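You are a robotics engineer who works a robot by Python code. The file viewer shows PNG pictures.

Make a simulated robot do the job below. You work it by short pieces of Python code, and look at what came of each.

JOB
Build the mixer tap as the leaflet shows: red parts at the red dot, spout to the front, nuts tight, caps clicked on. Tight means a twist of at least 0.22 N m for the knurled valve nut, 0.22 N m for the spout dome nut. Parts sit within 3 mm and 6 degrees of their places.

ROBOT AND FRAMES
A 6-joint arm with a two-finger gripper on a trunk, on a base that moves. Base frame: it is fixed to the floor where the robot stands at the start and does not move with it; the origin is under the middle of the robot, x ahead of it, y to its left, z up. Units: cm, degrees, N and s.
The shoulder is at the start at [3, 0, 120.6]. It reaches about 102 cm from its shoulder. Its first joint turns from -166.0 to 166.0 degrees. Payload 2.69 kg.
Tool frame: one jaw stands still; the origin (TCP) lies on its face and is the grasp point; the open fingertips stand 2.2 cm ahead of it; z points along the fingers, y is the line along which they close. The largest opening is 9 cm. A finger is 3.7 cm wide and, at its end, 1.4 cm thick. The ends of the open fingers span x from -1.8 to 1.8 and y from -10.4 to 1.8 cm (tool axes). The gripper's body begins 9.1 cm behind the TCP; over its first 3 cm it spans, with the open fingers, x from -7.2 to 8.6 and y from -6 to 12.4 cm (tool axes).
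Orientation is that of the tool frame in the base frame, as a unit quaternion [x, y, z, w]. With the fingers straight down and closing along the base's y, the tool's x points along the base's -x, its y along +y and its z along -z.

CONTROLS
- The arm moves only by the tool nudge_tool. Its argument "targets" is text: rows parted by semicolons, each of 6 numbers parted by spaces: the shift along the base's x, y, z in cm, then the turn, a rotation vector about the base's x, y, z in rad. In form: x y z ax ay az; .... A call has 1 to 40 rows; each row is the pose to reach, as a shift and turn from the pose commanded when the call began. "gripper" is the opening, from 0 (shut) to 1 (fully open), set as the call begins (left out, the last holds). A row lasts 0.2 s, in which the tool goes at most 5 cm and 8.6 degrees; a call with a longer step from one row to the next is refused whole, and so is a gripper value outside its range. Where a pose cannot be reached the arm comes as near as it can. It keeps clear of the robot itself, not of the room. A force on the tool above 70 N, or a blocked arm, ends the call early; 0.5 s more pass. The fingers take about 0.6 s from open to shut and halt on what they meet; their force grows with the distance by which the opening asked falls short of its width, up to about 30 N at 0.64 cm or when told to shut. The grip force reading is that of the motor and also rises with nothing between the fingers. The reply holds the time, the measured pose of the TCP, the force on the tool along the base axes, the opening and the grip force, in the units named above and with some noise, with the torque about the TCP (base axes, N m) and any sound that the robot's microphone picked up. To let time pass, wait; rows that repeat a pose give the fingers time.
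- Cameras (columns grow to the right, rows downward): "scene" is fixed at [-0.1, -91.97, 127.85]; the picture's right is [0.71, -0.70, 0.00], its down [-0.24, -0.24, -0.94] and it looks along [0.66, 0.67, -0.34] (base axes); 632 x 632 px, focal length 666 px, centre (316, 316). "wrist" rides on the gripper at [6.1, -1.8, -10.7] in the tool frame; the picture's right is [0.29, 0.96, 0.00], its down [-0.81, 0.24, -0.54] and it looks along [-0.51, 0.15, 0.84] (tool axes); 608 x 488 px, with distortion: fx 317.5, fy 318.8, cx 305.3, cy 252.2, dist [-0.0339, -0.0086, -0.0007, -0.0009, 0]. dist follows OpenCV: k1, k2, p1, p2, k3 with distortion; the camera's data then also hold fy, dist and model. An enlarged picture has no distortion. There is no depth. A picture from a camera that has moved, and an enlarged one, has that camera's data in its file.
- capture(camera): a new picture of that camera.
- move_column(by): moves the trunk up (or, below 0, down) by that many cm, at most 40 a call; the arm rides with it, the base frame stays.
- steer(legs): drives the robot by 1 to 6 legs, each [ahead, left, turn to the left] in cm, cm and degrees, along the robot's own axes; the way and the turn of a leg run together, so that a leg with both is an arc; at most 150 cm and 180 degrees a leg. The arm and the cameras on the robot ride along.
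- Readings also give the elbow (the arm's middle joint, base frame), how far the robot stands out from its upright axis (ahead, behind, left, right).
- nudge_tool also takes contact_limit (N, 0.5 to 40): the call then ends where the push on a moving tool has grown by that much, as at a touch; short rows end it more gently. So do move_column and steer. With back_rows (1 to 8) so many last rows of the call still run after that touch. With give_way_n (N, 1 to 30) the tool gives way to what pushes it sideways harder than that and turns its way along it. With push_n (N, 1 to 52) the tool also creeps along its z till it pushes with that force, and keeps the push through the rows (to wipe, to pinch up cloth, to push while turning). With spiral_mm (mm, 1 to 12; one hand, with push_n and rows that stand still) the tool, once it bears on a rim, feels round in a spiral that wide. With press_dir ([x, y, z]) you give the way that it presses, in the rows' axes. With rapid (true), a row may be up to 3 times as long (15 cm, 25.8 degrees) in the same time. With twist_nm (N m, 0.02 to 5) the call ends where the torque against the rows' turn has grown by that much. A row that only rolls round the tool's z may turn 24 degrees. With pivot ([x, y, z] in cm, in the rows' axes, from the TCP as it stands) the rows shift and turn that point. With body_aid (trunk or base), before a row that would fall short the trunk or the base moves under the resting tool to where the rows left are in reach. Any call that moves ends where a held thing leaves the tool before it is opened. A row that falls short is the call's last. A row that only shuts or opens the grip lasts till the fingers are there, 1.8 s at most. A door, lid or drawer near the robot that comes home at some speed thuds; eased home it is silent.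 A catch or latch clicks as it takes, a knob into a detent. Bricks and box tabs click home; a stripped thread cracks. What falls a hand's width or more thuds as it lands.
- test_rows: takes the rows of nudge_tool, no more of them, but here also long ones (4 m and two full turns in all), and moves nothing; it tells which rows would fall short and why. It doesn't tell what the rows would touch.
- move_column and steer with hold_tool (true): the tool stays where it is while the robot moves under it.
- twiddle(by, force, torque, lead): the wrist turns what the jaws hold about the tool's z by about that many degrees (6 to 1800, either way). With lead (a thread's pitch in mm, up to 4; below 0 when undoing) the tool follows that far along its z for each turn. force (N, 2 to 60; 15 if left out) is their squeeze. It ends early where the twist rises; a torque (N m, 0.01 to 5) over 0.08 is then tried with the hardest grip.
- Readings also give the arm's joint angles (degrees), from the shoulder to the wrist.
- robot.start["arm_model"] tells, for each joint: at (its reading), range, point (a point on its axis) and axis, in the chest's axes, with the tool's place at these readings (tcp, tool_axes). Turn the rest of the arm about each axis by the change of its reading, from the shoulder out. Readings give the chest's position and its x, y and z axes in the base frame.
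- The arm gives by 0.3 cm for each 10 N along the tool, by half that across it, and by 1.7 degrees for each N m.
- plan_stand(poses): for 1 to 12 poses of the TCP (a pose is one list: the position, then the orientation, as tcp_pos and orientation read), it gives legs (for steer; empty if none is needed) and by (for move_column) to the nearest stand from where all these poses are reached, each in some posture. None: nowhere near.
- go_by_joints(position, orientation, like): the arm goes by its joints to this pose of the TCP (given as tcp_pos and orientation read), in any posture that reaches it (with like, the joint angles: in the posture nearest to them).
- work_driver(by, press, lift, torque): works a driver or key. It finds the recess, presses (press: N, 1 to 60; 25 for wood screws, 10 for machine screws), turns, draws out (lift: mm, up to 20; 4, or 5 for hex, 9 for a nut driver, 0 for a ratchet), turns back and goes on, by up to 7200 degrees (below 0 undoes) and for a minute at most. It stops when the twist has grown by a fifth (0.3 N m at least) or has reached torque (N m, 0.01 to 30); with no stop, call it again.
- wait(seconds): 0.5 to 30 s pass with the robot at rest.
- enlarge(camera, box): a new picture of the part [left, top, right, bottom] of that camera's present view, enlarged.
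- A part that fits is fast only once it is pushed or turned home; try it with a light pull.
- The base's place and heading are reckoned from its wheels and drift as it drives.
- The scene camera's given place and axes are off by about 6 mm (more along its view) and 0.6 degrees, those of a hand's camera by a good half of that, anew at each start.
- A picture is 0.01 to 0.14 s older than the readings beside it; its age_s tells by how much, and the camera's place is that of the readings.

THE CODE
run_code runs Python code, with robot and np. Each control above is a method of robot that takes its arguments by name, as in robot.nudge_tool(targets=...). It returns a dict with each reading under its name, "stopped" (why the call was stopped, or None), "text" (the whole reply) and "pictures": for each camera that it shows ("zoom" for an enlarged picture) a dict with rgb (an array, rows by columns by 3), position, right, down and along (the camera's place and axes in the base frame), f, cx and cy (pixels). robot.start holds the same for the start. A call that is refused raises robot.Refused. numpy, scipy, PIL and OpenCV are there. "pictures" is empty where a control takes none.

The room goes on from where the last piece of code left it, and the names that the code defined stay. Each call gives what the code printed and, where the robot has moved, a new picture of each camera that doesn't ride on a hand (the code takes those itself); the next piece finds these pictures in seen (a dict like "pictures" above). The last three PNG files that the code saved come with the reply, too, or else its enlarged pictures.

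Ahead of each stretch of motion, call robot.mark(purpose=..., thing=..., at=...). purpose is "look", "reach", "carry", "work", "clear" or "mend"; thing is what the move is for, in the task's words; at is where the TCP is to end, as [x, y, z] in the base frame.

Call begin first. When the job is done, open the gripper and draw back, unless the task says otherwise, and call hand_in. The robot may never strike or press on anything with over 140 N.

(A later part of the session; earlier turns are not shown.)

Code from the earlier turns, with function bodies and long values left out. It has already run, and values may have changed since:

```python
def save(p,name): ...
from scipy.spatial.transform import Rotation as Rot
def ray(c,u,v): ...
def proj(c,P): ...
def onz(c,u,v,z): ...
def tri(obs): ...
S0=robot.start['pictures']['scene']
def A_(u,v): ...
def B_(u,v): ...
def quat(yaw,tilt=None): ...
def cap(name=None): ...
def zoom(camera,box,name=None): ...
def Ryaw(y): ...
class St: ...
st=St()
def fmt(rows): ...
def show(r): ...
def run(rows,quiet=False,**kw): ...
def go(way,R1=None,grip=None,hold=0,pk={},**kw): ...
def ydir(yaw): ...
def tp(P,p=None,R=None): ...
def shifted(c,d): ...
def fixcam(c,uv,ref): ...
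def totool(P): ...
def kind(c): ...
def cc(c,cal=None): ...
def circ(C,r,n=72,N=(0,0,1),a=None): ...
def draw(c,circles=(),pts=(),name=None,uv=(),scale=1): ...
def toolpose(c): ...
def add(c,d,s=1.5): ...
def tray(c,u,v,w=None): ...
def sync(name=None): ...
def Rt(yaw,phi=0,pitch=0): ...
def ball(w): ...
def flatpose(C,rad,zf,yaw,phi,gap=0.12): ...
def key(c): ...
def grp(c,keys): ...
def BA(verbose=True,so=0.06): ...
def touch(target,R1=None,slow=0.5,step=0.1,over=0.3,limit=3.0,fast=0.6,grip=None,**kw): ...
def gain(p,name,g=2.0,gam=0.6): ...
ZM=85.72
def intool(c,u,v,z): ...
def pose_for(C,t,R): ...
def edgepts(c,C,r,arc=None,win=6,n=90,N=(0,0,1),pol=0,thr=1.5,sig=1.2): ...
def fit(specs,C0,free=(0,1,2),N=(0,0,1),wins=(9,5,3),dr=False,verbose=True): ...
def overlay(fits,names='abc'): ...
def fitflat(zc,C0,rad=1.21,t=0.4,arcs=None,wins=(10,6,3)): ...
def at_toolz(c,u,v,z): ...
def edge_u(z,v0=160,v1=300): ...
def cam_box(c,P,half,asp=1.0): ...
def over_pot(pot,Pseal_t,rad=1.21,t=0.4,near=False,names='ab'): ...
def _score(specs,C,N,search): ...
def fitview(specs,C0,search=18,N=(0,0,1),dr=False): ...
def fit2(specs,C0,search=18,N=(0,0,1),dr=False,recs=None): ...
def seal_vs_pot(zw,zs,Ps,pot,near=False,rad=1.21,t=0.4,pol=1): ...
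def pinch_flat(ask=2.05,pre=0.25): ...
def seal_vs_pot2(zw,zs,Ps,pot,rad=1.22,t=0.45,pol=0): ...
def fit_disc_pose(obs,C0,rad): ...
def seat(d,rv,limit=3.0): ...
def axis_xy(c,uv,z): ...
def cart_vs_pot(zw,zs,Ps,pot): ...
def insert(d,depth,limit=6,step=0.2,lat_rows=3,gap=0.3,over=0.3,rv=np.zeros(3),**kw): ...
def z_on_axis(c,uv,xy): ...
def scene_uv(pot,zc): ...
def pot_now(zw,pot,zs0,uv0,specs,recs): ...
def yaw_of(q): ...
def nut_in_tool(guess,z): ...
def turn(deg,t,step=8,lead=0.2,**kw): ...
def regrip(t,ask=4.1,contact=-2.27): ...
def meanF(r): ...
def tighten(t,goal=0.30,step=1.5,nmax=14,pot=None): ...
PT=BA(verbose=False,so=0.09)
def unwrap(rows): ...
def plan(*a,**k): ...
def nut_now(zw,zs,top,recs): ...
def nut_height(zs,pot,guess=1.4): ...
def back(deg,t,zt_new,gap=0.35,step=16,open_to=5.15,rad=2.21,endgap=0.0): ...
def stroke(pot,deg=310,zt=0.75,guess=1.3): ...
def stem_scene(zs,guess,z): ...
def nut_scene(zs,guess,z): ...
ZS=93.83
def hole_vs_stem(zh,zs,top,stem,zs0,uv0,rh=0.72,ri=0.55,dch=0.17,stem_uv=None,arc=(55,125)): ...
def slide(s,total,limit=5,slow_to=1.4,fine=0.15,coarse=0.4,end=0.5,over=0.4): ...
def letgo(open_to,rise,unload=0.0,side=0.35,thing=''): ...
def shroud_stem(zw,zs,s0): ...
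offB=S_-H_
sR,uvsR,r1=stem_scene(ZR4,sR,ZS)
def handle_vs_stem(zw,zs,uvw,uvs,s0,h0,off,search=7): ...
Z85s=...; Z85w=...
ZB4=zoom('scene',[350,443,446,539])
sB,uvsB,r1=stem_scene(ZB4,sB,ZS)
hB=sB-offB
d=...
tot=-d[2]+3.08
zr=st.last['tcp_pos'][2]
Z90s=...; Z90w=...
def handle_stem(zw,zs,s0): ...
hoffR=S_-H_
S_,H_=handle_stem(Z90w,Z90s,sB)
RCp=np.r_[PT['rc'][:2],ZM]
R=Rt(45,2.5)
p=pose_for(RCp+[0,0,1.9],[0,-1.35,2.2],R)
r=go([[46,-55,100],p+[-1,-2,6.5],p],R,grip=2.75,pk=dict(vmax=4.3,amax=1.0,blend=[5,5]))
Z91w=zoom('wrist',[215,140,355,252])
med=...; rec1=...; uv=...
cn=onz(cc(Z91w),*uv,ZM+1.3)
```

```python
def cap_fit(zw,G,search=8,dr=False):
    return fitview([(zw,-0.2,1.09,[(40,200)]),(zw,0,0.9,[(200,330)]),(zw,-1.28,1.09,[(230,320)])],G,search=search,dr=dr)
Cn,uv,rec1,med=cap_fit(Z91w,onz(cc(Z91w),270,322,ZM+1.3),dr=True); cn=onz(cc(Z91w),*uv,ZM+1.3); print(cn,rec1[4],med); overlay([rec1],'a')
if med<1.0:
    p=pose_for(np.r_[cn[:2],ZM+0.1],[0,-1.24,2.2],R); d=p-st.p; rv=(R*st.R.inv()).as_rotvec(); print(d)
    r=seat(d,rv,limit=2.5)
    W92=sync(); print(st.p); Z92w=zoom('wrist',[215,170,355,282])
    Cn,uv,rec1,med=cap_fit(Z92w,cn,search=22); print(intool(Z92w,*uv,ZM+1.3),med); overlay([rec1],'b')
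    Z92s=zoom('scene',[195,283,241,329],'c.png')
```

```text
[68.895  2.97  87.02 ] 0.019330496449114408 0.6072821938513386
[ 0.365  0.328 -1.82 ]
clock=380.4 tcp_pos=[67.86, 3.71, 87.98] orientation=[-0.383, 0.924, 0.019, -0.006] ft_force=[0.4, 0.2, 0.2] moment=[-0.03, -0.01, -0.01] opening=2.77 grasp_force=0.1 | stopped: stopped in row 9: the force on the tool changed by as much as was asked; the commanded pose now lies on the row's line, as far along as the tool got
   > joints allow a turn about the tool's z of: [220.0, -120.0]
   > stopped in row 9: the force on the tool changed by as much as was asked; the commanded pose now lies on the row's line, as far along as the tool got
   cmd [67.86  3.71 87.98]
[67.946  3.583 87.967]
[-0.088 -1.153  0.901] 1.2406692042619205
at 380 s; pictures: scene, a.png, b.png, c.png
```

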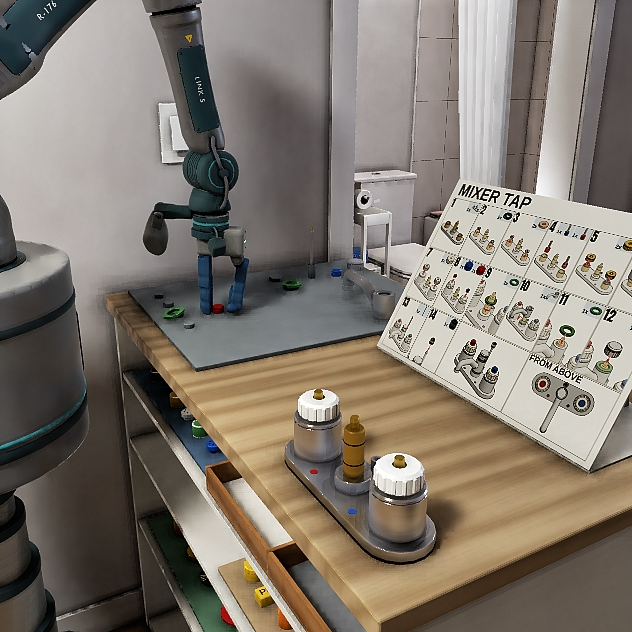

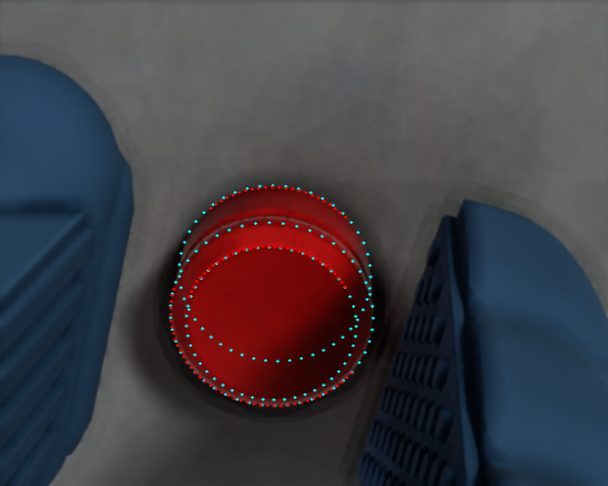

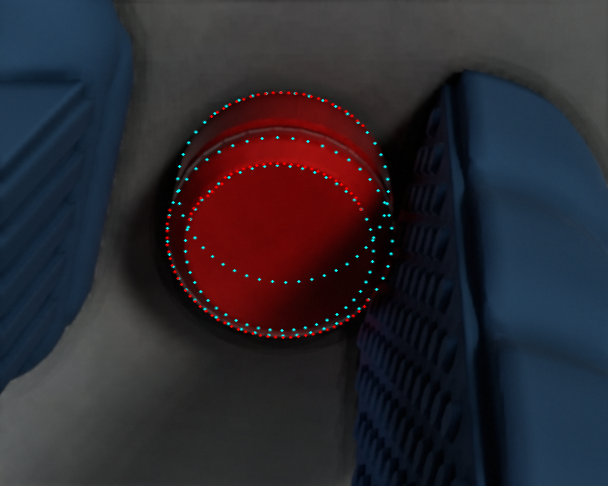

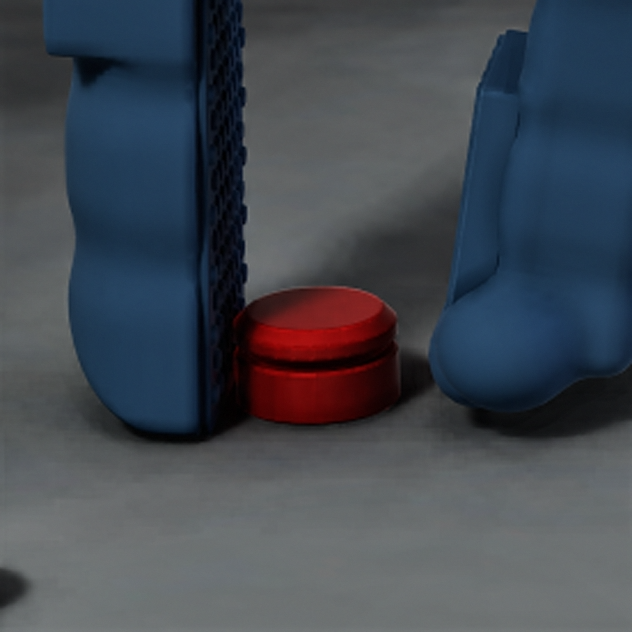

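```python
import inspect
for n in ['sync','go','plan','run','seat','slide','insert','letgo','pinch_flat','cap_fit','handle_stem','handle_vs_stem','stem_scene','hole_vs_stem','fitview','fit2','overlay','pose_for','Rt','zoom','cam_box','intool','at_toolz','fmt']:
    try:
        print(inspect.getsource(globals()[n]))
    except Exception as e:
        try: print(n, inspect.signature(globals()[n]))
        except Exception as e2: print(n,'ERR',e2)
sync('w_now')
print(st.p, st.last.get('text'))
```

```text
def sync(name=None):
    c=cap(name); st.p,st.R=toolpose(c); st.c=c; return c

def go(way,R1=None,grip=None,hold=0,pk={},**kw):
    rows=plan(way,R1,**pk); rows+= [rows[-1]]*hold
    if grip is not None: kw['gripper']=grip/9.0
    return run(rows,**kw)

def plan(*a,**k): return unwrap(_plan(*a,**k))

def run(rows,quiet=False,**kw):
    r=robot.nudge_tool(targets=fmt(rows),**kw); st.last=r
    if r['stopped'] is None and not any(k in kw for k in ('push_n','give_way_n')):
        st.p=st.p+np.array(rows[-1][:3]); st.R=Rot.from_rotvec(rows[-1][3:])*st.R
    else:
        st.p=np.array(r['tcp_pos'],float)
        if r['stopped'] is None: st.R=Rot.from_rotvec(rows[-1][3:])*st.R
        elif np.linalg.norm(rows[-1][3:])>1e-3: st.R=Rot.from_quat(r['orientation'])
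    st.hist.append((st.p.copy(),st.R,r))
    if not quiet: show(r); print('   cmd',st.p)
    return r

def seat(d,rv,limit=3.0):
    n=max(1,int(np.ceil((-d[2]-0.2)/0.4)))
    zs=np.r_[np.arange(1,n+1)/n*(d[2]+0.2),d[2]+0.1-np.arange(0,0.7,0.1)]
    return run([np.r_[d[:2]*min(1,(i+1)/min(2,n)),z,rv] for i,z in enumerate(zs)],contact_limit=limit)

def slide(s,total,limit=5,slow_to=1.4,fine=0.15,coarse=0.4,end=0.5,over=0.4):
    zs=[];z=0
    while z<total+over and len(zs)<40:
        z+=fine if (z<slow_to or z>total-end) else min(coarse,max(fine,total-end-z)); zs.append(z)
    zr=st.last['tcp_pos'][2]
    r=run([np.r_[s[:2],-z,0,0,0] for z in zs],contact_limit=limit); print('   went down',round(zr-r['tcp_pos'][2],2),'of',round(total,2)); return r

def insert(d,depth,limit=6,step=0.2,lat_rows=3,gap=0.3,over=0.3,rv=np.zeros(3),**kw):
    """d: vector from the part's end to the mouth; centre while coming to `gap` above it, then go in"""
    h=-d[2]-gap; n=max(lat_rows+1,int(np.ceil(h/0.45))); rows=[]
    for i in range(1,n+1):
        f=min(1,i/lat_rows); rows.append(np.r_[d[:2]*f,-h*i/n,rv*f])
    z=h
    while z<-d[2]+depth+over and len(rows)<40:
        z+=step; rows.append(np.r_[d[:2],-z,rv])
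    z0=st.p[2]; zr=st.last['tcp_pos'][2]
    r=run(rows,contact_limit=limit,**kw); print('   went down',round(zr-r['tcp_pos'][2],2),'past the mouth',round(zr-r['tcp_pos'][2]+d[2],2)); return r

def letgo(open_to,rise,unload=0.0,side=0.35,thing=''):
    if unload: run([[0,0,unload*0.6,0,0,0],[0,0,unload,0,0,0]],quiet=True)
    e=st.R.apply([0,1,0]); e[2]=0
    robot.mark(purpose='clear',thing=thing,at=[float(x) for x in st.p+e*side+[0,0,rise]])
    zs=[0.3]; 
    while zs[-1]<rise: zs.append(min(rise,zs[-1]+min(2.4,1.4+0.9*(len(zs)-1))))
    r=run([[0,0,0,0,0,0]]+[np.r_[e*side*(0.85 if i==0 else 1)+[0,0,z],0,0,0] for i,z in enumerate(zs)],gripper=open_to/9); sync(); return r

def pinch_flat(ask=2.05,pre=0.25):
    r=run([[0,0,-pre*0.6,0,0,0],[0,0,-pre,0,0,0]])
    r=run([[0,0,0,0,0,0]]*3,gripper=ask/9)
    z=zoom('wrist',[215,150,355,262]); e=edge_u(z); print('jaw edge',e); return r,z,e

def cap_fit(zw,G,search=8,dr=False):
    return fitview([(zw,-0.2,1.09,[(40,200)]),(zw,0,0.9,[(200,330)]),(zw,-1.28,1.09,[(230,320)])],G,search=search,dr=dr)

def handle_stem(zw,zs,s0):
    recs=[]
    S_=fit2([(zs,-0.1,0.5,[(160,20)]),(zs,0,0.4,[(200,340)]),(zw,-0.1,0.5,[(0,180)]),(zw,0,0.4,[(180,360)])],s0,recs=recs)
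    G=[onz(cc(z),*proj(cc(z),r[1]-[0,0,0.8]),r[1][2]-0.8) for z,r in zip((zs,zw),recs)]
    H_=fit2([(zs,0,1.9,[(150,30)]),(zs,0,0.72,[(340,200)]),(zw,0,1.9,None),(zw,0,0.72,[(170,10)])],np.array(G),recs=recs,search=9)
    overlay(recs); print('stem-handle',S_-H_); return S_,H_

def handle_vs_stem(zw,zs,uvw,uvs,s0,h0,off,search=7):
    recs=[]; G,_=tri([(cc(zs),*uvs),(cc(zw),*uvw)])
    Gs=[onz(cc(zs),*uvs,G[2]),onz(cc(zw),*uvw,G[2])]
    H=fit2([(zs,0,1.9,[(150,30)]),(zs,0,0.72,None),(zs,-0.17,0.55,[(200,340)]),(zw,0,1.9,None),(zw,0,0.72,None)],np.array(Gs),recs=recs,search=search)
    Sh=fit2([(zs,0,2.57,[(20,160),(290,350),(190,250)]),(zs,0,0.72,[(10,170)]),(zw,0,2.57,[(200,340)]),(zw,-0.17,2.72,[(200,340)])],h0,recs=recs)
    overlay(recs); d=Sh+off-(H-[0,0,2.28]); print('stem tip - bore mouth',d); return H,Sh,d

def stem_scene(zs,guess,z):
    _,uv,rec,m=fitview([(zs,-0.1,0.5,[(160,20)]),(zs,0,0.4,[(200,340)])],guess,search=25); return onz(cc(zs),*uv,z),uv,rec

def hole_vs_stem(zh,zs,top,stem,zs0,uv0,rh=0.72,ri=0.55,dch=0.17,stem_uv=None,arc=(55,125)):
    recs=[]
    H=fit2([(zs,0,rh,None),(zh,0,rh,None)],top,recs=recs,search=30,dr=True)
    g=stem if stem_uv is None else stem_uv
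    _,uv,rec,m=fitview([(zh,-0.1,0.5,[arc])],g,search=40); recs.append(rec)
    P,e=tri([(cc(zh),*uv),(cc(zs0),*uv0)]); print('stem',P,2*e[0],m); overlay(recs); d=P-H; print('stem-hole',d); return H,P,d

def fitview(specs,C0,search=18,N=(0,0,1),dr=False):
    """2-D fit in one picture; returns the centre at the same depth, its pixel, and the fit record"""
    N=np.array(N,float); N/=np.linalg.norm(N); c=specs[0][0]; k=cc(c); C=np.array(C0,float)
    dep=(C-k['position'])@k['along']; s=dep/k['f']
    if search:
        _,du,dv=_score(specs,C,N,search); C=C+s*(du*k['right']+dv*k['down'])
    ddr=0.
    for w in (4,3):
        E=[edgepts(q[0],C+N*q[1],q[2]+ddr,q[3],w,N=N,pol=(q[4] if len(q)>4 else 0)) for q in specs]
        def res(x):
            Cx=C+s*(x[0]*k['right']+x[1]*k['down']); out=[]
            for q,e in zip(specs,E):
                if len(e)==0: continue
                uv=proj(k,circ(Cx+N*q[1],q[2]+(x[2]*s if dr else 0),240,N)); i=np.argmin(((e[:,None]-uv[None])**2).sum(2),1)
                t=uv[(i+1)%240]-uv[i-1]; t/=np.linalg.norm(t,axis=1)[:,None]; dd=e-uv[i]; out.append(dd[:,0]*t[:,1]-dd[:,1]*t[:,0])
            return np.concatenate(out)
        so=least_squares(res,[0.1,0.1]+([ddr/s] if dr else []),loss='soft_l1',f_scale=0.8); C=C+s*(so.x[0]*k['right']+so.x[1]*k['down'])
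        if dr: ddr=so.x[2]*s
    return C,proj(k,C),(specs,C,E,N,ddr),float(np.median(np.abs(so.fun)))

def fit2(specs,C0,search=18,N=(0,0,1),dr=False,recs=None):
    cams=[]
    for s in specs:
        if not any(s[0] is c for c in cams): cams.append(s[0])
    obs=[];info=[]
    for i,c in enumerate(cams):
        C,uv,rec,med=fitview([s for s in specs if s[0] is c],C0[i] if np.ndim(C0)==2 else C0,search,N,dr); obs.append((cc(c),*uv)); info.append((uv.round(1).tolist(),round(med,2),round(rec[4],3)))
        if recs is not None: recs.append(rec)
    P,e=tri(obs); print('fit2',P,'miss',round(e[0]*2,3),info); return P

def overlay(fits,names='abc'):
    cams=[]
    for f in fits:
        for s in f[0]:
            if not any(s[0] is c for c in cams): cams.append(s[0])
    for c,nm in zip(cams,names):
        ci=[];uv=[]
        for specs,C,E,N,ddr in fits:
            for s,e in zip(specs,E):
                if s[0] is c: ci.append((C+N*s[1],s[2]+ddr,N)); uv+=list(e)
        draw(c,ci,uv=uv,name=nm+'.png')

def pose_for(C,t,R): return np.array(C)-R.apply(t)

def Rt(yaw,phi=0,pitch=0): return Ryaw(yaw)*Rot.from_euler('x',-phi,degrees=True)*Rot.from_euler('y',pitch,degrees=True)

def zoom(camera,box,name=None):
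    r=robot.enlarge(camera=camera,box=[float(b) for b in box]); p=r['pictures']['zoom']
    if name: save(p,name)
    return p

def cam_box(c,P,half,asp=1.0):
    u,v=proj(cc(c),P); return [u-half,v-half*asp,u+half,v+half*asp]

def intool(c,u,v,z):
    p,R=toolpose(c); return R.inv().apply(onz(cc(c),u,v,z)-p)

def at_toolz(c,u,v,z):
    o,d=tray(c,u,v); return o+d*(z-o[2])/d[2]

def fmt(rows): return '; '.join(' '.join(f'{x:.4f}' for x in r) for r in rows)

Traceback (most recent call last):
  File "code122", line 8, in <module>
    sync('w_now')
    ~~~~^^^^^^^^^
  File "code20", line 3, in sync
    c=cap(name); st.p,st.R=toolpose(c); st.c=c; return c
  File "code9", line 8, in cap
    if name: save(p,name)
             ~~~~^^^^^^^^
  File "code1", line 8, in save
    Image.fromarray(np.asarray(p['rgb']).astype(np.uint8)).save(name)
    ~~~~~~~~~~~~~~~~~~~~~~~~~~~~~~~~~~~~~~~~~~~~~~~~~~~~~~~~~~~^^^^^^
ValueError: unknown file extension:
at 380 s; pictures: none, as the robot has not moved
```

```python
c=sync('w_now.png')
print(st.p, st.R.as_quat(), st.last.get('text'))
zw=zoom('wrist',[205,140,385,284],'zw.png')
zs=zoom('scene',cam_box(S0,np.array([68.5,3,87.5]),28),'zs.png')
```

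```text
[67.946  3.583 87.967] [-0.381  0.924  0.019 -0.007] clock: 380.4
tcp_pos: [67.86, 3.71, 87.98]
orientation: [-0.383, 0.924, 0.019, -0.006]
ft_force: [0.4, 0.2, 0.2]
moment: [-0.03, -0.01, -0.01]
opening: 2.77
grasp_force: 0.1
joint angles: [0.0, 42.8, 0.0, 124.8, 7.3, 13.8, -51.9]
elbow: [56.44, 2.98, 147.8]
joints allow a turn about the tool's z of: [220.0, -120.0]
trunk travel left (down, up): [-27.5, 26.5]
robot x, y, heading: [22.81, 2.97, 0.1]
stands out: [51.3, 27.0, 27.0, 27.0]
chest position: [23.44, 2.88, 120.56]
chest axes: [[1.0, 0.0011, -0.0031], [-0.0011, 1.0, 0.0], [0.0031, 0.0, 1.0]]
stopped in row 9: the force on the tool changed by as much as was asked; the commanded pose now lies on the row's line, as far along as the tool got
at 380 s; pictures: w_now.png, zw.png, zs.png
```

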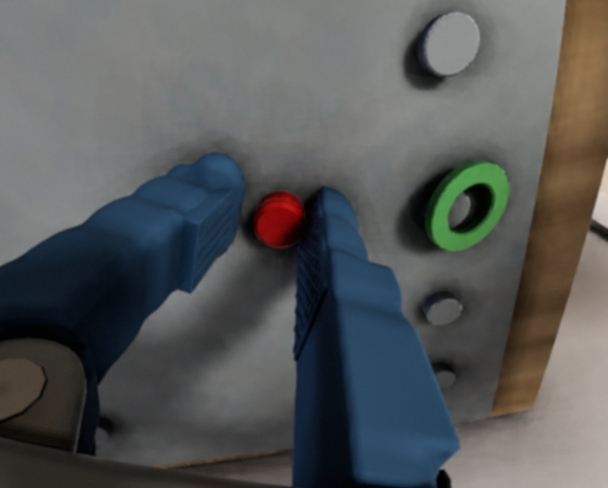

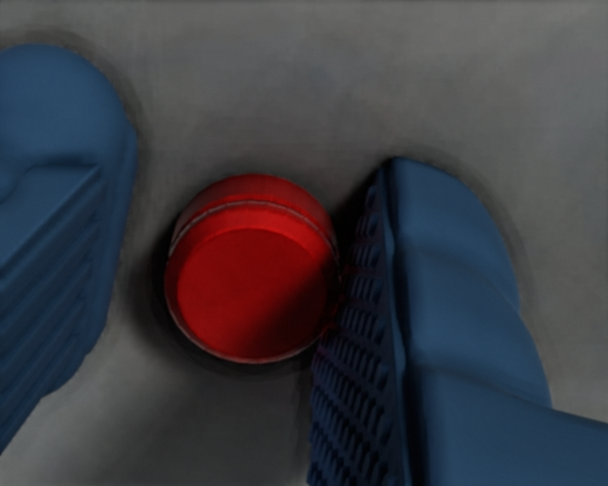

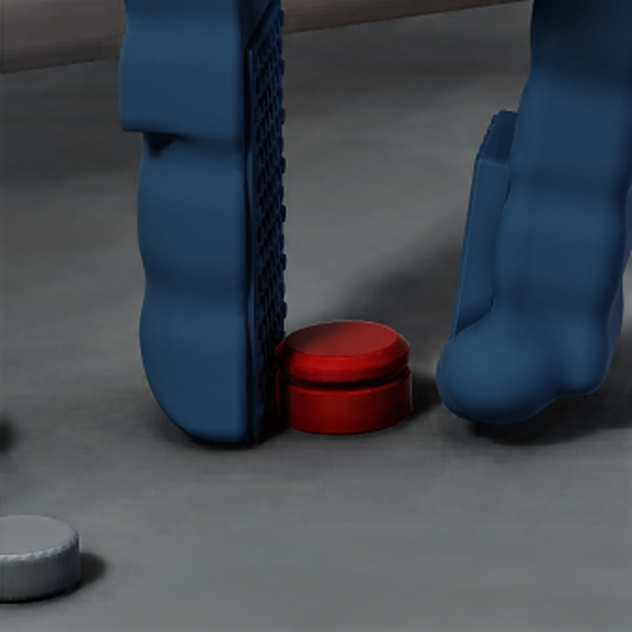

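```python
r=run([[0,0,0,0,0,0]]*3,gripper=1.6/9)
c=sync()
zw=zoom('wrist',[225,160,345,256],'zw.png')
zs=zoom('scene',cam_box(S0,np.array([68.5,3,87.0]),22),'zs.png')
```

```text
clock=381.5 tcp_pos=[68.02, 3.89, 88.05] orientation=[-0.383, 0.924, 0.021, -0.008] ft_force=[-1.6, 1.2, 3.4] moment=[-0.02, -0.07, 0.04] opening=1.99 grasp_force=17.3 | stopped: None
   > mean force: [-0.56, 0.24, 2.97]
   > joints allow a turn about the tool's z of: [220.0, -120.0]
   cmd [67.946  3.583 87.967]
at 382 s; pictures: scene, zw.png, zs.png
```

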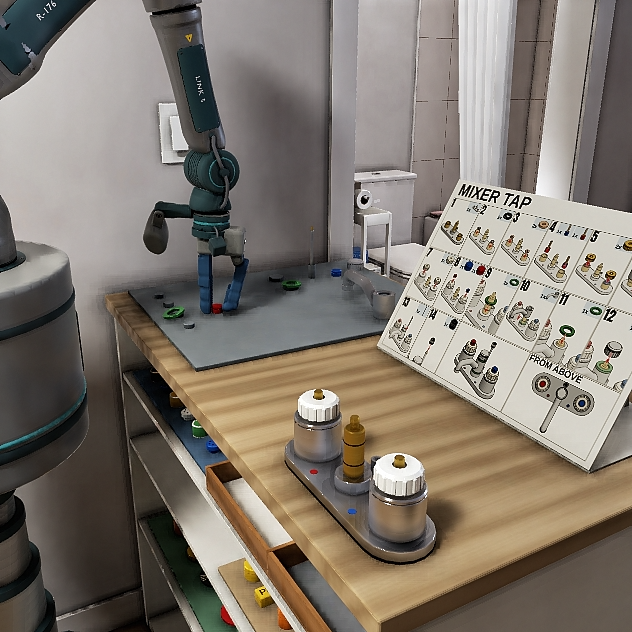

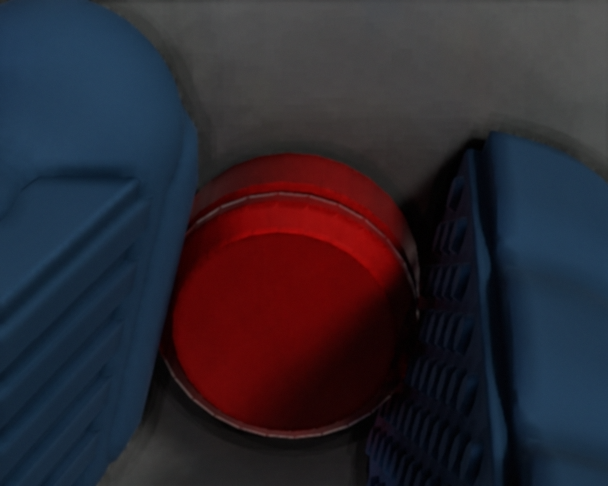

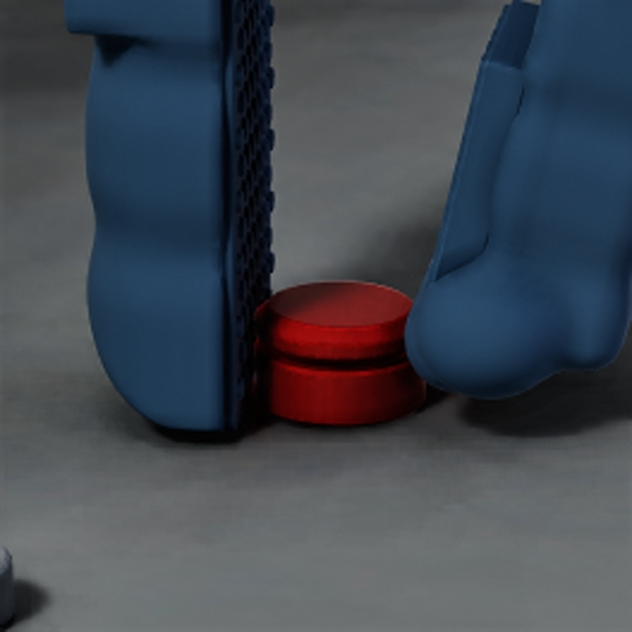

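```python
G=st.p+st.R.apply([-0.09,-1.1,0.9])
C,uv,rec,med=fitview([(zw,0,0.9,None),(zw,-0.2,1.09,[(40,200)]),(zw,-1.28,1.09,[(230,320)])],G,search=20)
overlay([rec]); print(C,uv,med,st.R.inv().apply(C-st.p))
for z in (0.8,0.9,1.0): print(z,at_toolz(zw,*uv,z))
uv_cap=uv; zw_cap=zw
R1=Rt(45,0)
t=at_toolz(zw,*uv,0.9)
tgt=pose_for(sR+[0,0,1.3+1.0],t,R1); print(tgt)
rows=plan([st.p+[0,0,6],[64,-15,99.5],[tgt[0]+1.5,tgt[1]+4,99.0],tgt],R1,vmax=4.0,blend=[4,8,3])
print(len(rows)); print(robot.test_rows(targets=fmt(rows))['text'][:400])
```

```text
[68.746  2.942 87.181] [286.811 337.923] 1.3715488835208283 [-0.03  -1.076  0.932]
0.8 [ 0.041 -1.085  0.8  ]
0.9 [-0.013 -1.079  0.9  ]
1.0 [-0.066 -1.072  1.   ]
[ 46.746 -44.024  97.03 ]
18
every row is in reach
at 382 s; pictures: scene, a.png
```

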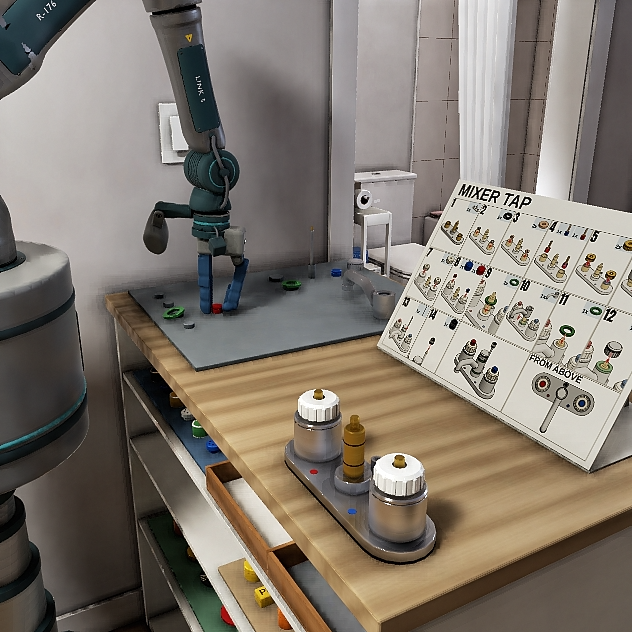

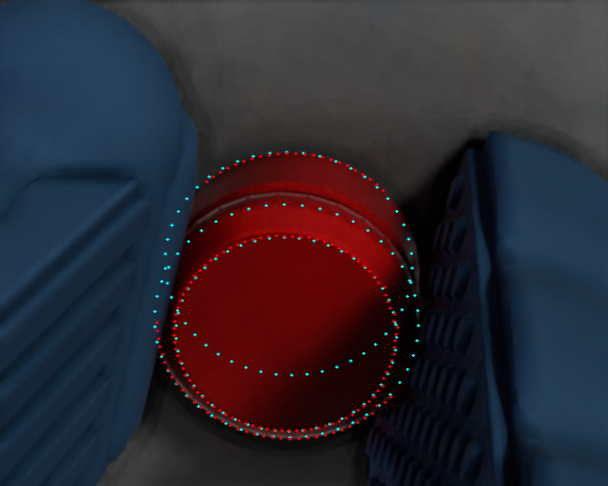

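```python
t_cap=t
robot.mark(purpose='carry',thing='red cap',at=[float(x) for x in pose_for([sR[0],sR[1],93.03+1.3],t,R1)])
R1=Rt(45,1.0); tgt=pose_for(sR+[0,0,1.3+0.9],t,R1)
r=go([st.p+[0,0,6],[64,-15,99.5],[tgt[0]+1.5,tgt[1]+4,99.0],tgt],R1,pk=dict(vmax=4.0,blend=[4,8,3],amax=1.2))
c=sync('w.png')
zw=zoom('wrist',[215,130,355,242+20],'zw.png')
zs=zoom('scene',cam_box(S0,sR+[0,0,0.5],40),'zs.png')
```

```text
clock=386.1 tcp_pos=[46.79, -43.9, 96.67] orientation=[-0.384, 0.923, 0.007, -0.002] ft_force=[-1.1, -0.4, -0.2] moment=[0.03, 0.0, 0.0] opening=1.99 grasp_force=17.4 | stopped: None
   > joints allow a turn about the tool's z of: [280.0, -60.0]
   cmd [ 46.758 -44.035  96.949]
at 386 s; pictures: scene, w.png, zw.png, zs.png
```

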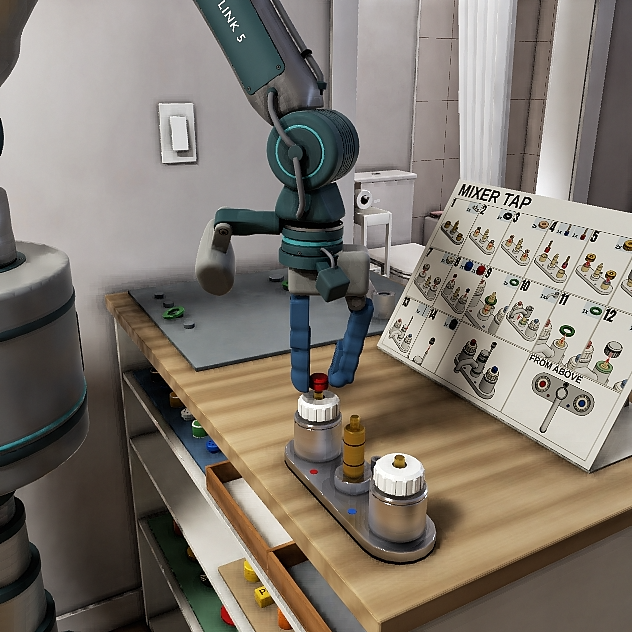

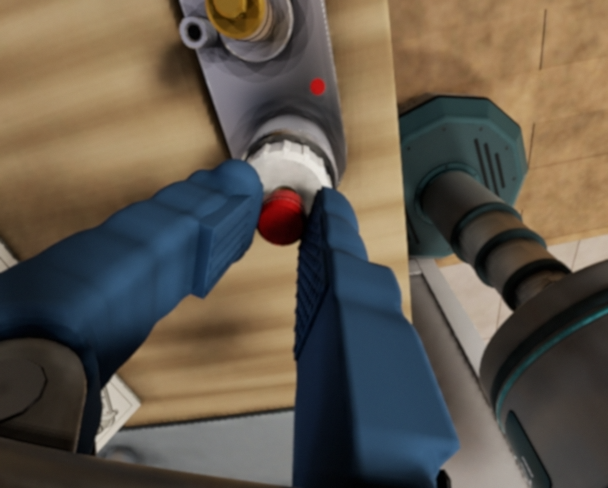

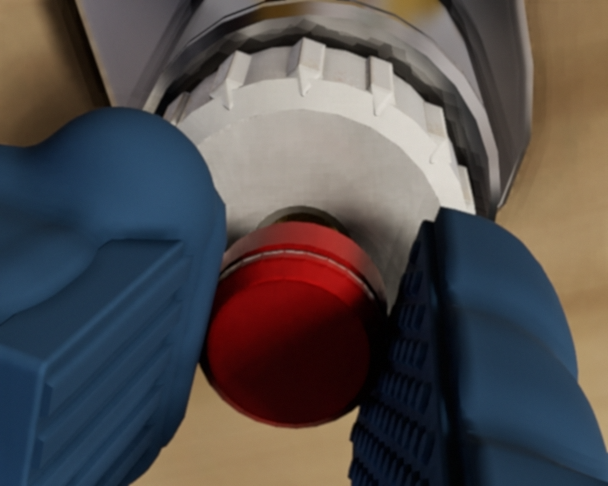

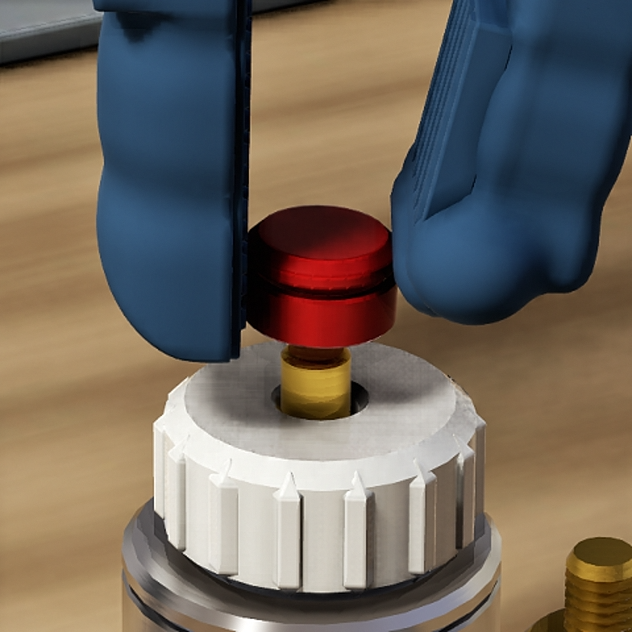

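```python
def cap_vs_handle(zw,zs,Gc,Gh,off,search=20):
    recs=[]
    Cc=fit2([(zs,0,0.9,None),(zs,-1.28,1.09,[(190,280)]),(zs,-0.2,1.09,[(20,70)]),(zw,0,0.9,None),(zw,-0.2,1.09,[(40,200)]),(zw,-1.28,1.09,[(230,320)])],Gc,recs=recs,search=search)
    H=fit2([(zs,0,1.9,[(150,330)]),(zs,0,0.72,[(130,320)]),(zw,0,1.9,[(225,330)]),(zw,0,0.72,[(250,310)])],Gh,recs=recs,search=search)
    overlay(recs); d=H+off-(Cc-[0,0,1.28]); print('stem tip - cap mouth',d); return Cc,H,d
Gc=st.p+st.R.apply(t_cap)
Gs=onz(cc(zs),318,232,Gc[2]); Hs=onz(cc(zs),320,398,93.03)
print(Gc,Gs,Hs)
Cc,H,d=cap_vs_handle(zw,zs,np.array([Gs,Gc]),np.array([Hs,sR-hoffR]),hoffR)
```

```text
[ 47.531 -44.751  95.808] [ 47.29  -45.044  95.808] [ 47.571 -44.818  93.03 ]
fit2 [ 47.636 -44.731  95.59 ] miss 0.107 [([323.3, 232.5], 1.28, 0.0), ([289.9, 355.0], 0.93, 0.0)]
fit2 [ 47.501 -44.803  93.093] miss 0.135 [([320.5, 395.8], 1.77, 0.0), ([306.1, 256.8], 1.96, 0.0)]
stem tip - cap mouth [-0.226 -0.062 -0.409]
at 386 s; pictures: a.png, b.png
```

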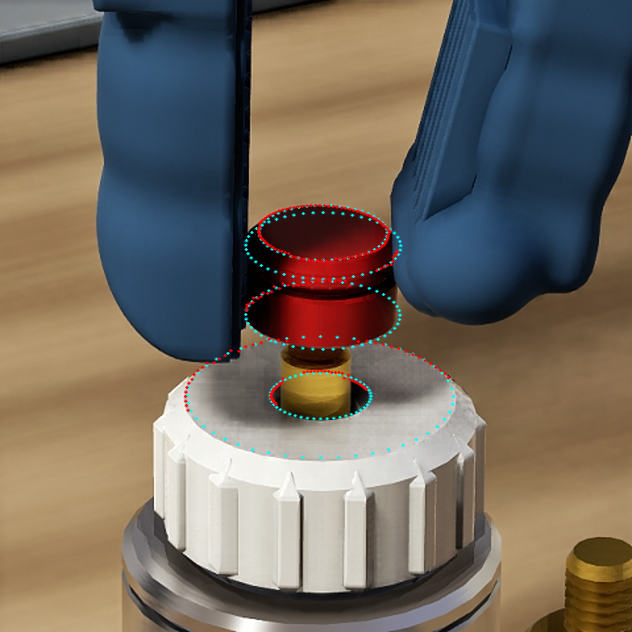

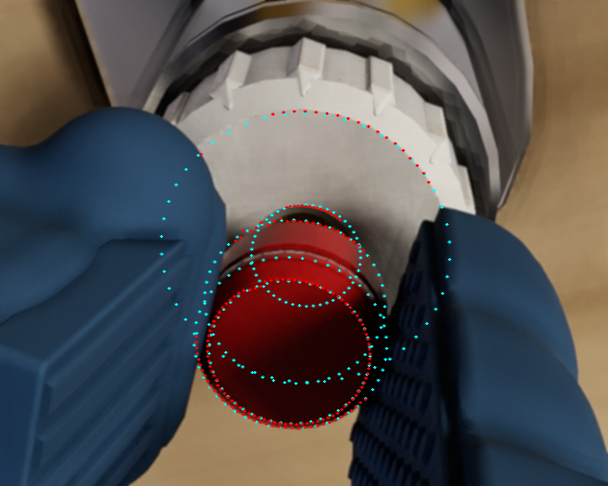

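```python
robot.mark(purpose='work',thing='red cap',at=[float(x) for x in st.p+d+[0,0,-0.8]])
dd=d.copy(); dd[:2]=[-0.19,-0.06]
r=insert(dd,0.8,limit=6,step=0.12,gap=0.2,over=0.3); print(r['text'])
c=sync()
zw=zoom('wrist',[215,130,355,262],'zw.png')
zs=zoom('scene',cam_box(S0,sR+[0,0,0.5],40),'zs.png')
```

```text
clock=389.8 tcp_pos=[46.71, -43.96, 95.5] orientation=[-0.384, 0.923, 0.007, -0.002] ft_force=[0.8, 2.4, -0.3] moment=[0.0, -0.06, -0.01] opening=1.99 grasp_force=16.8 | stopped: stopped in row 15: the force on the tool changed by as much as was asked; the commanded pose now lies on the row's line, as far along as the tool got
   > joints allow a turn about the tool's z of: [280.0, -60.0]
   > heard: snap
   > stopped in row 15: the force on the tool changed by as much as was asked; the commanded pose now lies on the row's line, as far along as the tool got
   cmd [ 46.71 -43.96  95.5 ]
   went down 1.17 past the mouth 0.76
clock: 389.8
tcp_pos: [46.71, -43.96, 95.5]
orientation: [-0.384, 0.923, 0.007, -0.002]
ft_force: [0.8, 2.4, -0.3]
moment: [0.0, -0.06, -0.01]
opening: 1.99
grasp_force: 16.8
joint angles: [66.2, 39.2, 0.0, 109.8, -0.3, 31.7, -111.1]
elbow: [37.62, -23.27, 149.66]
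joints allow a turn about the tool's z of: [280.0, -60.0]
trunk travel left (down, up): [-27.5, 26.5]
robot x, y, heading: [22.81, 2.97, 0.1]
stands out: [29.7, 27.0, 27.0, 55.1]
chest position: [23.18, 2.73, 120.57]
chest axes: [[1.0, 0.0011, -0.0016], [-0.0011, 1.0, 0.0023], [0.0016, -0.0023, 1.0]]
heard: snap
stopped in row 15: the force on the tool changed by as much as was asked; the commanded pose now lies on the row's line, as far along as the tool got
at 390 s; pictures: scene, zw.png, zs.png
```

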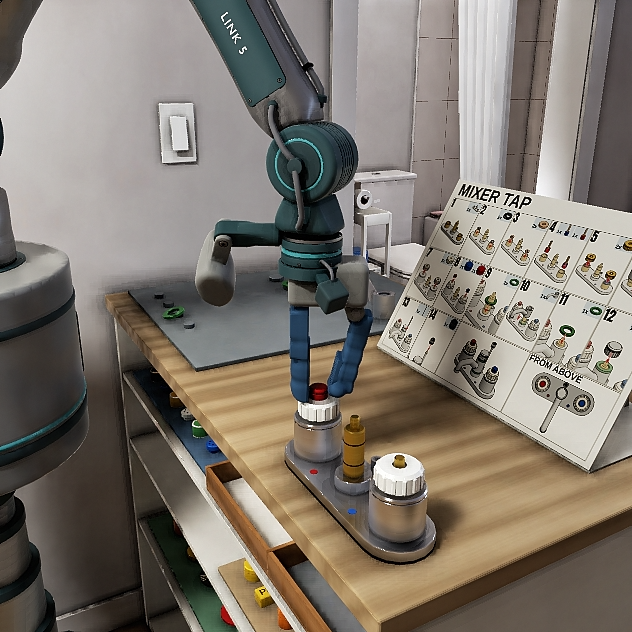

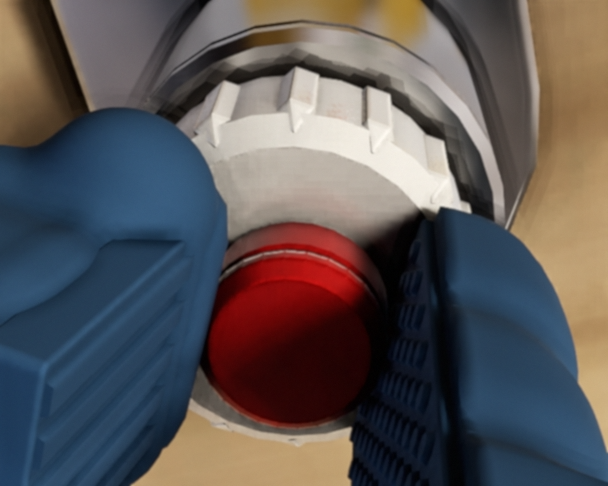

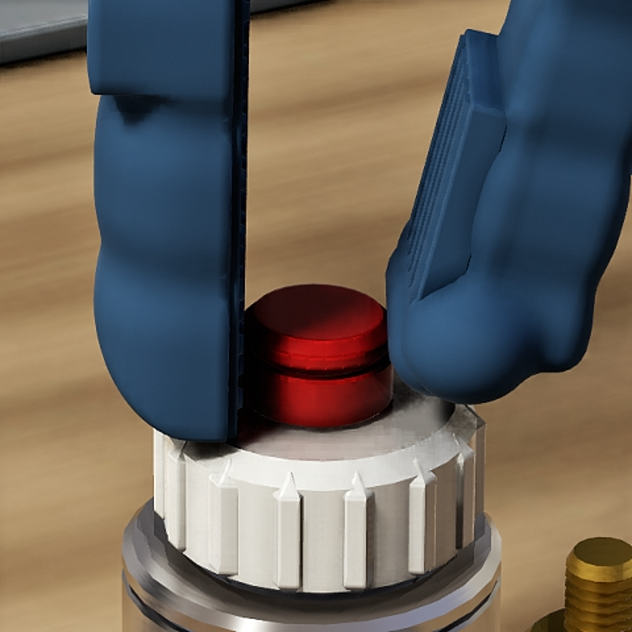

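```python
z0=st.last['tcp_pos'][2]
r=run([[0,0,0.06*i,0,0,0] for i in range(1,6)],contact_limit=2.5); print(r['text'][-300:], r['tcp_pos'][2]-z0)
c=sync()
zs=zoom('scene',cam_box(S0,sR+[0,0,0.5],40),'zs.png')
```

```text
clock=390.9 tcp_pos=[46.59, -43.93, 95.63] orientation=[-0.384, 0.923, 0.006, -0.002] ft_force=[-1.0, 2.5, 2.9] moment=[-0.03, -0.04, 0.02] opening=1.96 grasp_force=15.3 | stopped: stopped in row 3: the force on the tool changed by as much as was asked; the commanded pose now lies on the row's line, as far along as the tool got
   > joints allow a turn about the tool's z of: [280.0, -60.0]
   > stopped in row 3: the force on the tool changed by as much as was asked; the commanded pose now lies on the row's line, as far along as the tool got
   cmd [ 46.59 -43.93  95.63]
 out: [29.7, 27.0, 27.0, 55.1]
chest position: [23.15, 2.74, 120.58]
chest axes: [[1.0, 0.001, -0.0014], [-0.001, 1.0, 0.0023], [0.0014, -0.0023, 1.0]]
stopped in row 3: the force on the tool changed by as much as was asked; the commanded pose now lies on the row's line, as far along as the tool got 0.12999999999999545
at 391 s; pictures: scene, zs.png
```

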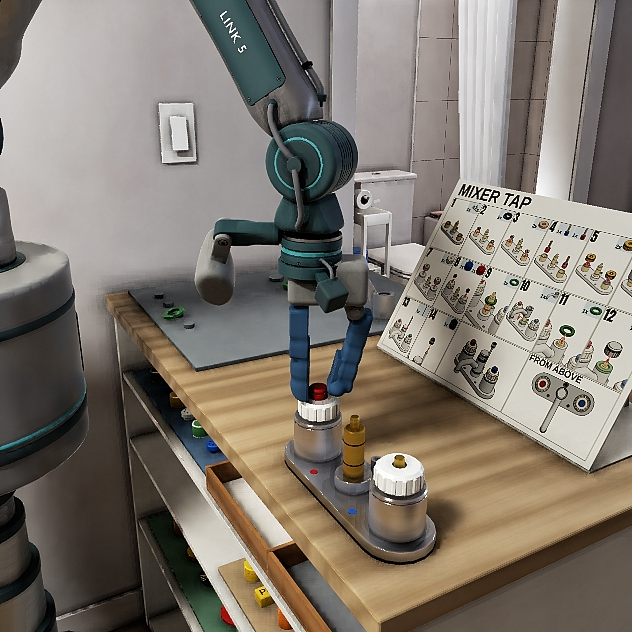

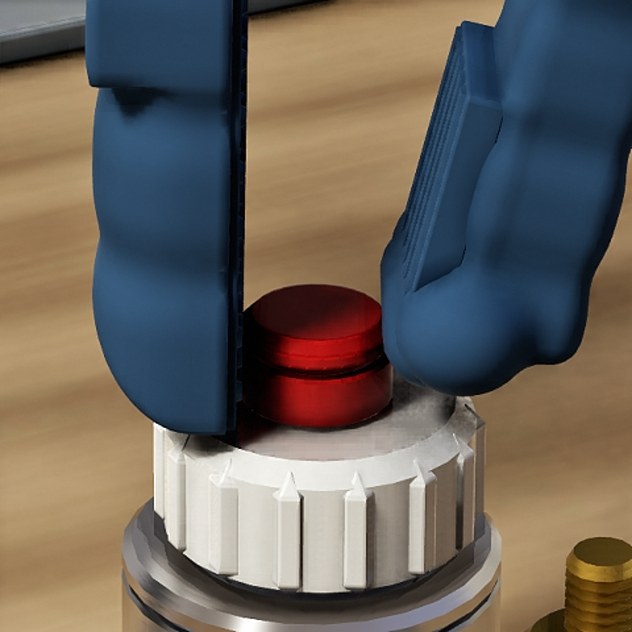

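```python
letgo(2.8,3.0,thing='red cap')
Cb=np.array([101.93,4.0,ZM+1.28]); R1=Rt(48,2.5)
tb=np.array([0,-1.45,0.9])
tgt=pose_for(Cb+[0,0,3.2],tb,R1); print(tgt)
way=[[56,-33,100.5],[72,-17,100.5],[tgt[0]-2.0,tgt[1]-4.0,97.5],tgt+[0,-0.3,2.0],tgt]
rows=plan(way,R1,vmax=4.5,blend=[6,8,4,1.5]); print(len(rows), robot.test_rows(targets=fmt(rows))['text'][:300])
# where the rod tip is in the hand's frame along the way
rod=np.array([96.97,6.65,96.93])
for q in rows[-10:]:
    p=st.p+q[:3]; R=Rot.from_rotvec(q[3:])*st.R; print(p.round(1),R.inv().apply(rod-p).round(1))
zs=zoom('scene',cam_box(S0,sR+[0,0,0.5],40),'zs.png')
```

```text
clock=392.4 tcp_pos=[46.38, -43.84, 98.52] orientation=[-0.384, 0.923, 0.006, -0.002] ft_force=[-0.4, 0.0, 0.2] moment=[0.01, 0.0, -0.02] opening=2.72 grasp_force=0.1 | stopped: None
   > joints allow a turn about the tool's z of: [280.0, -60.0]
   cmd [ 46.525 -43.915  98.627]
[100.883   4.943  91.162]
20 every row is in reach
[ 76.9 -13.8  99.9] [-28.6  -0.7   3. ]
[ 80.6 -11.3  99.5] [-24.3   0.2   2.6]
[84.3 -8.8 99.1] [-19.9   1.2   2.2]
[88.  -6.3 98.7] [-15.6   2.2   1.9]
[91.8 -3.8 98.3] [-11.2   3.2   1.5]
[95.5 -1.3 97.9] [-6.9  4.2  1.1]
[98.8  1.4 96.7] [-2.7  4.9 -0. ]
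[100.5   3.9  94.1] [ 0.3  4.6 -2.7]
[100.9   4.8  92. ] [ 1.3  4.3 -4.8]
[100.9   4.9  91.2] [ 1.3  4.3 -5.6]
at 392 s; pictures: scene, zs.png
```

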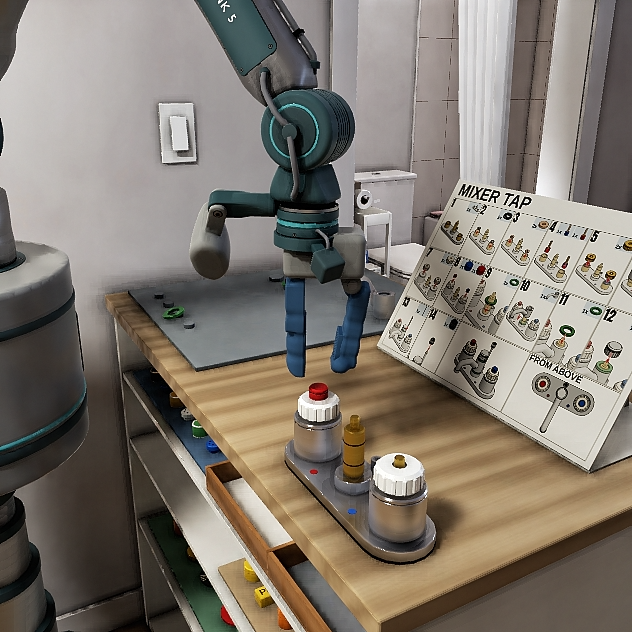

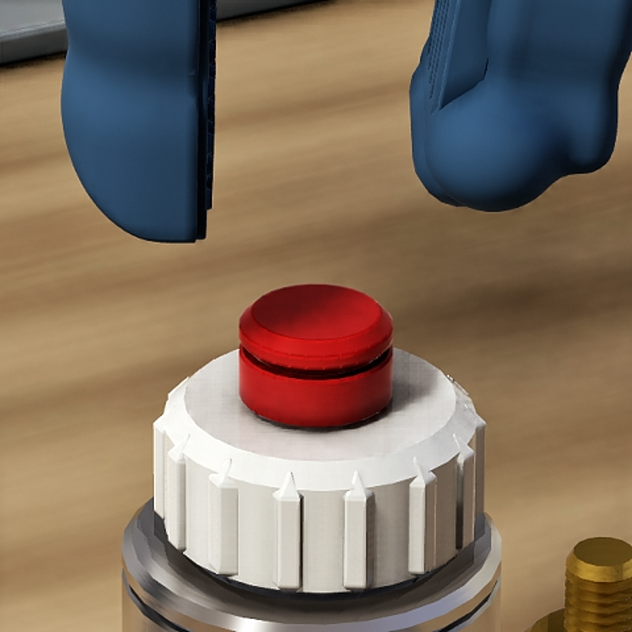

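```python
robot.mark(purpose='reach',thing='blue cap',at=[float(x) for x in pose_for(Cb,[0,-1.15,0.9],R1)])
r=run(rows)
c=sync('w.png')
zw=zoom('wrist',cam_box(c,Cb,45,0.8),'zw.png')
zs=zoom('scene',cam_box(S0,Cb+[0,0,2],26),'zs.png')
C,uv,rec,med=fitview([(zw,0,0.9,None),(zw,-0.2,1.09,[(40,200)]),(zw,-1.28,1.09,[(230,320)])],Cb,search=40)
overlay([rec]); print(C,med,onz(cc(zw),*uv,ZM+1.28),intool(zw,*uv,ZM+1.28))
```

```text
clock=397.4 tcp_pos=[101.03, 5.11, 91.11] orientation=[-0.407, 0.913, 0.018, -0.009] ft_force=[0.2, 0.8, -0.1] moment=[0.03, 0.0, -0.02] opening=2.72 grasp_force=0.0 | stopped: None
   > joints allow a turn about the tool's z of: [220.0, -120.0]
   cmd [100.883   4.943  91.162]
[101.93    4.02   87.012] 1.28769299395076 [101.933   4.024  87.   ] [-0.023 -1.381  4.011]
at 397 s; pictures: scene, zw.png, zs.png, a.png
```

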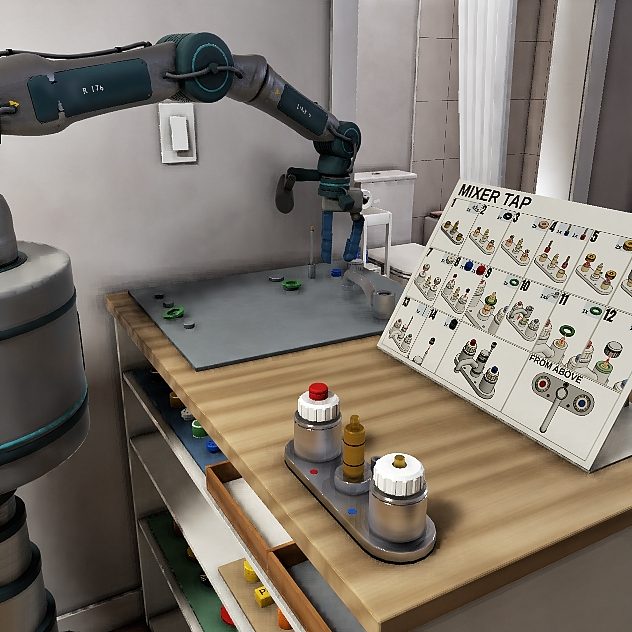

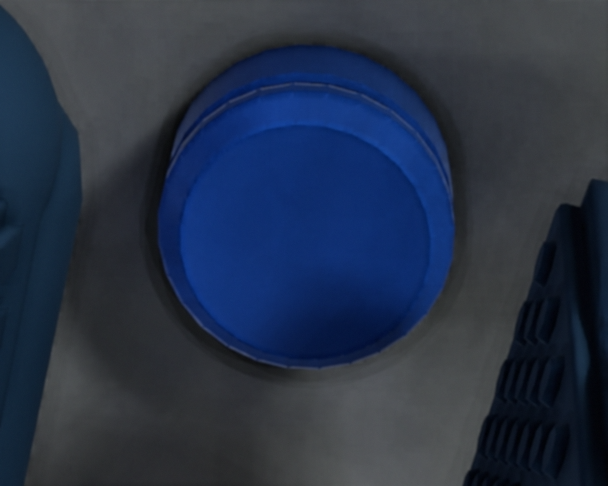

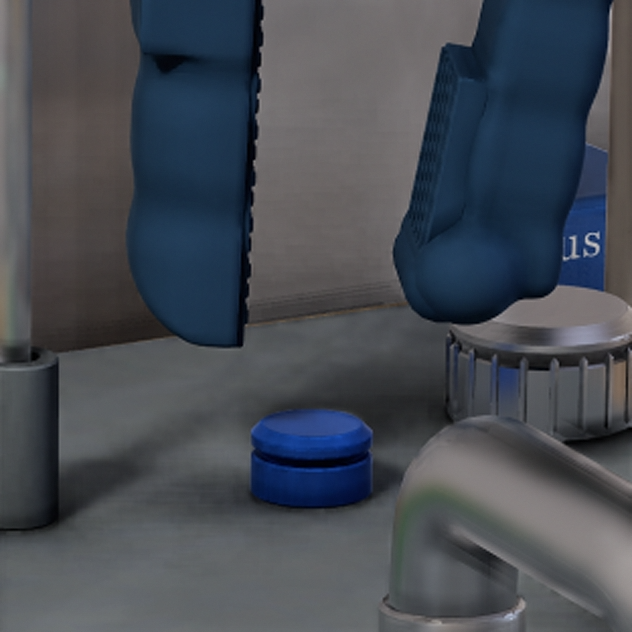

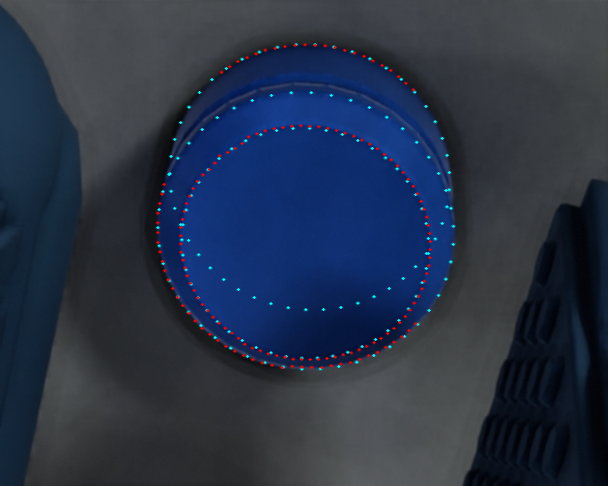

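```python
Wblue=c
Zknob=zoom('wrist',cam_box(c,np.array([100.66,-5.35,87.0]),40,0.8),'k.png')
Cb=onz(cc(zw),*uv,ZM+1.28)
d=Cb-(st.p+st.R.apply([0,-1.22,0.9])); print(d)
r=seat(d,np.zeros(3),limit=2.5)
c=sync('w.png')
zw=zoom('wrist',[225,160,345,256],'zw.png')
C,uv,rec,med=fitview([(zw,0,0.9,None),(zw,-0.2,1.09,[(40,200)]),(zw,-1.28,1.09,[(230,320)])],Cb,search=30)
print(intool(zw,*uv,ZM+1.28),at_toolz(zw,*uv,0.9))
zs=zoom('scene',cam_box(S0,Cb+[0,0,0.5],18),'zs.png')
```

```text
Traceback (most recent call last):
  File "code132", line 2, in <module>
    Zknob=zoom('wrist',cam_box(c,np.array([100.66,-5.35,87.0]),40,0.8),'k.png')
  File "code10", line 3, in zoom
    r=robot.enlarge(camera=camera,box=[float(b) for b in box]); p=r['pictures']['zoom']
Refused: -73.32975017920887 is not a number from 0 to 488
at 397 s; pictures: none, as the robot has not moved
```

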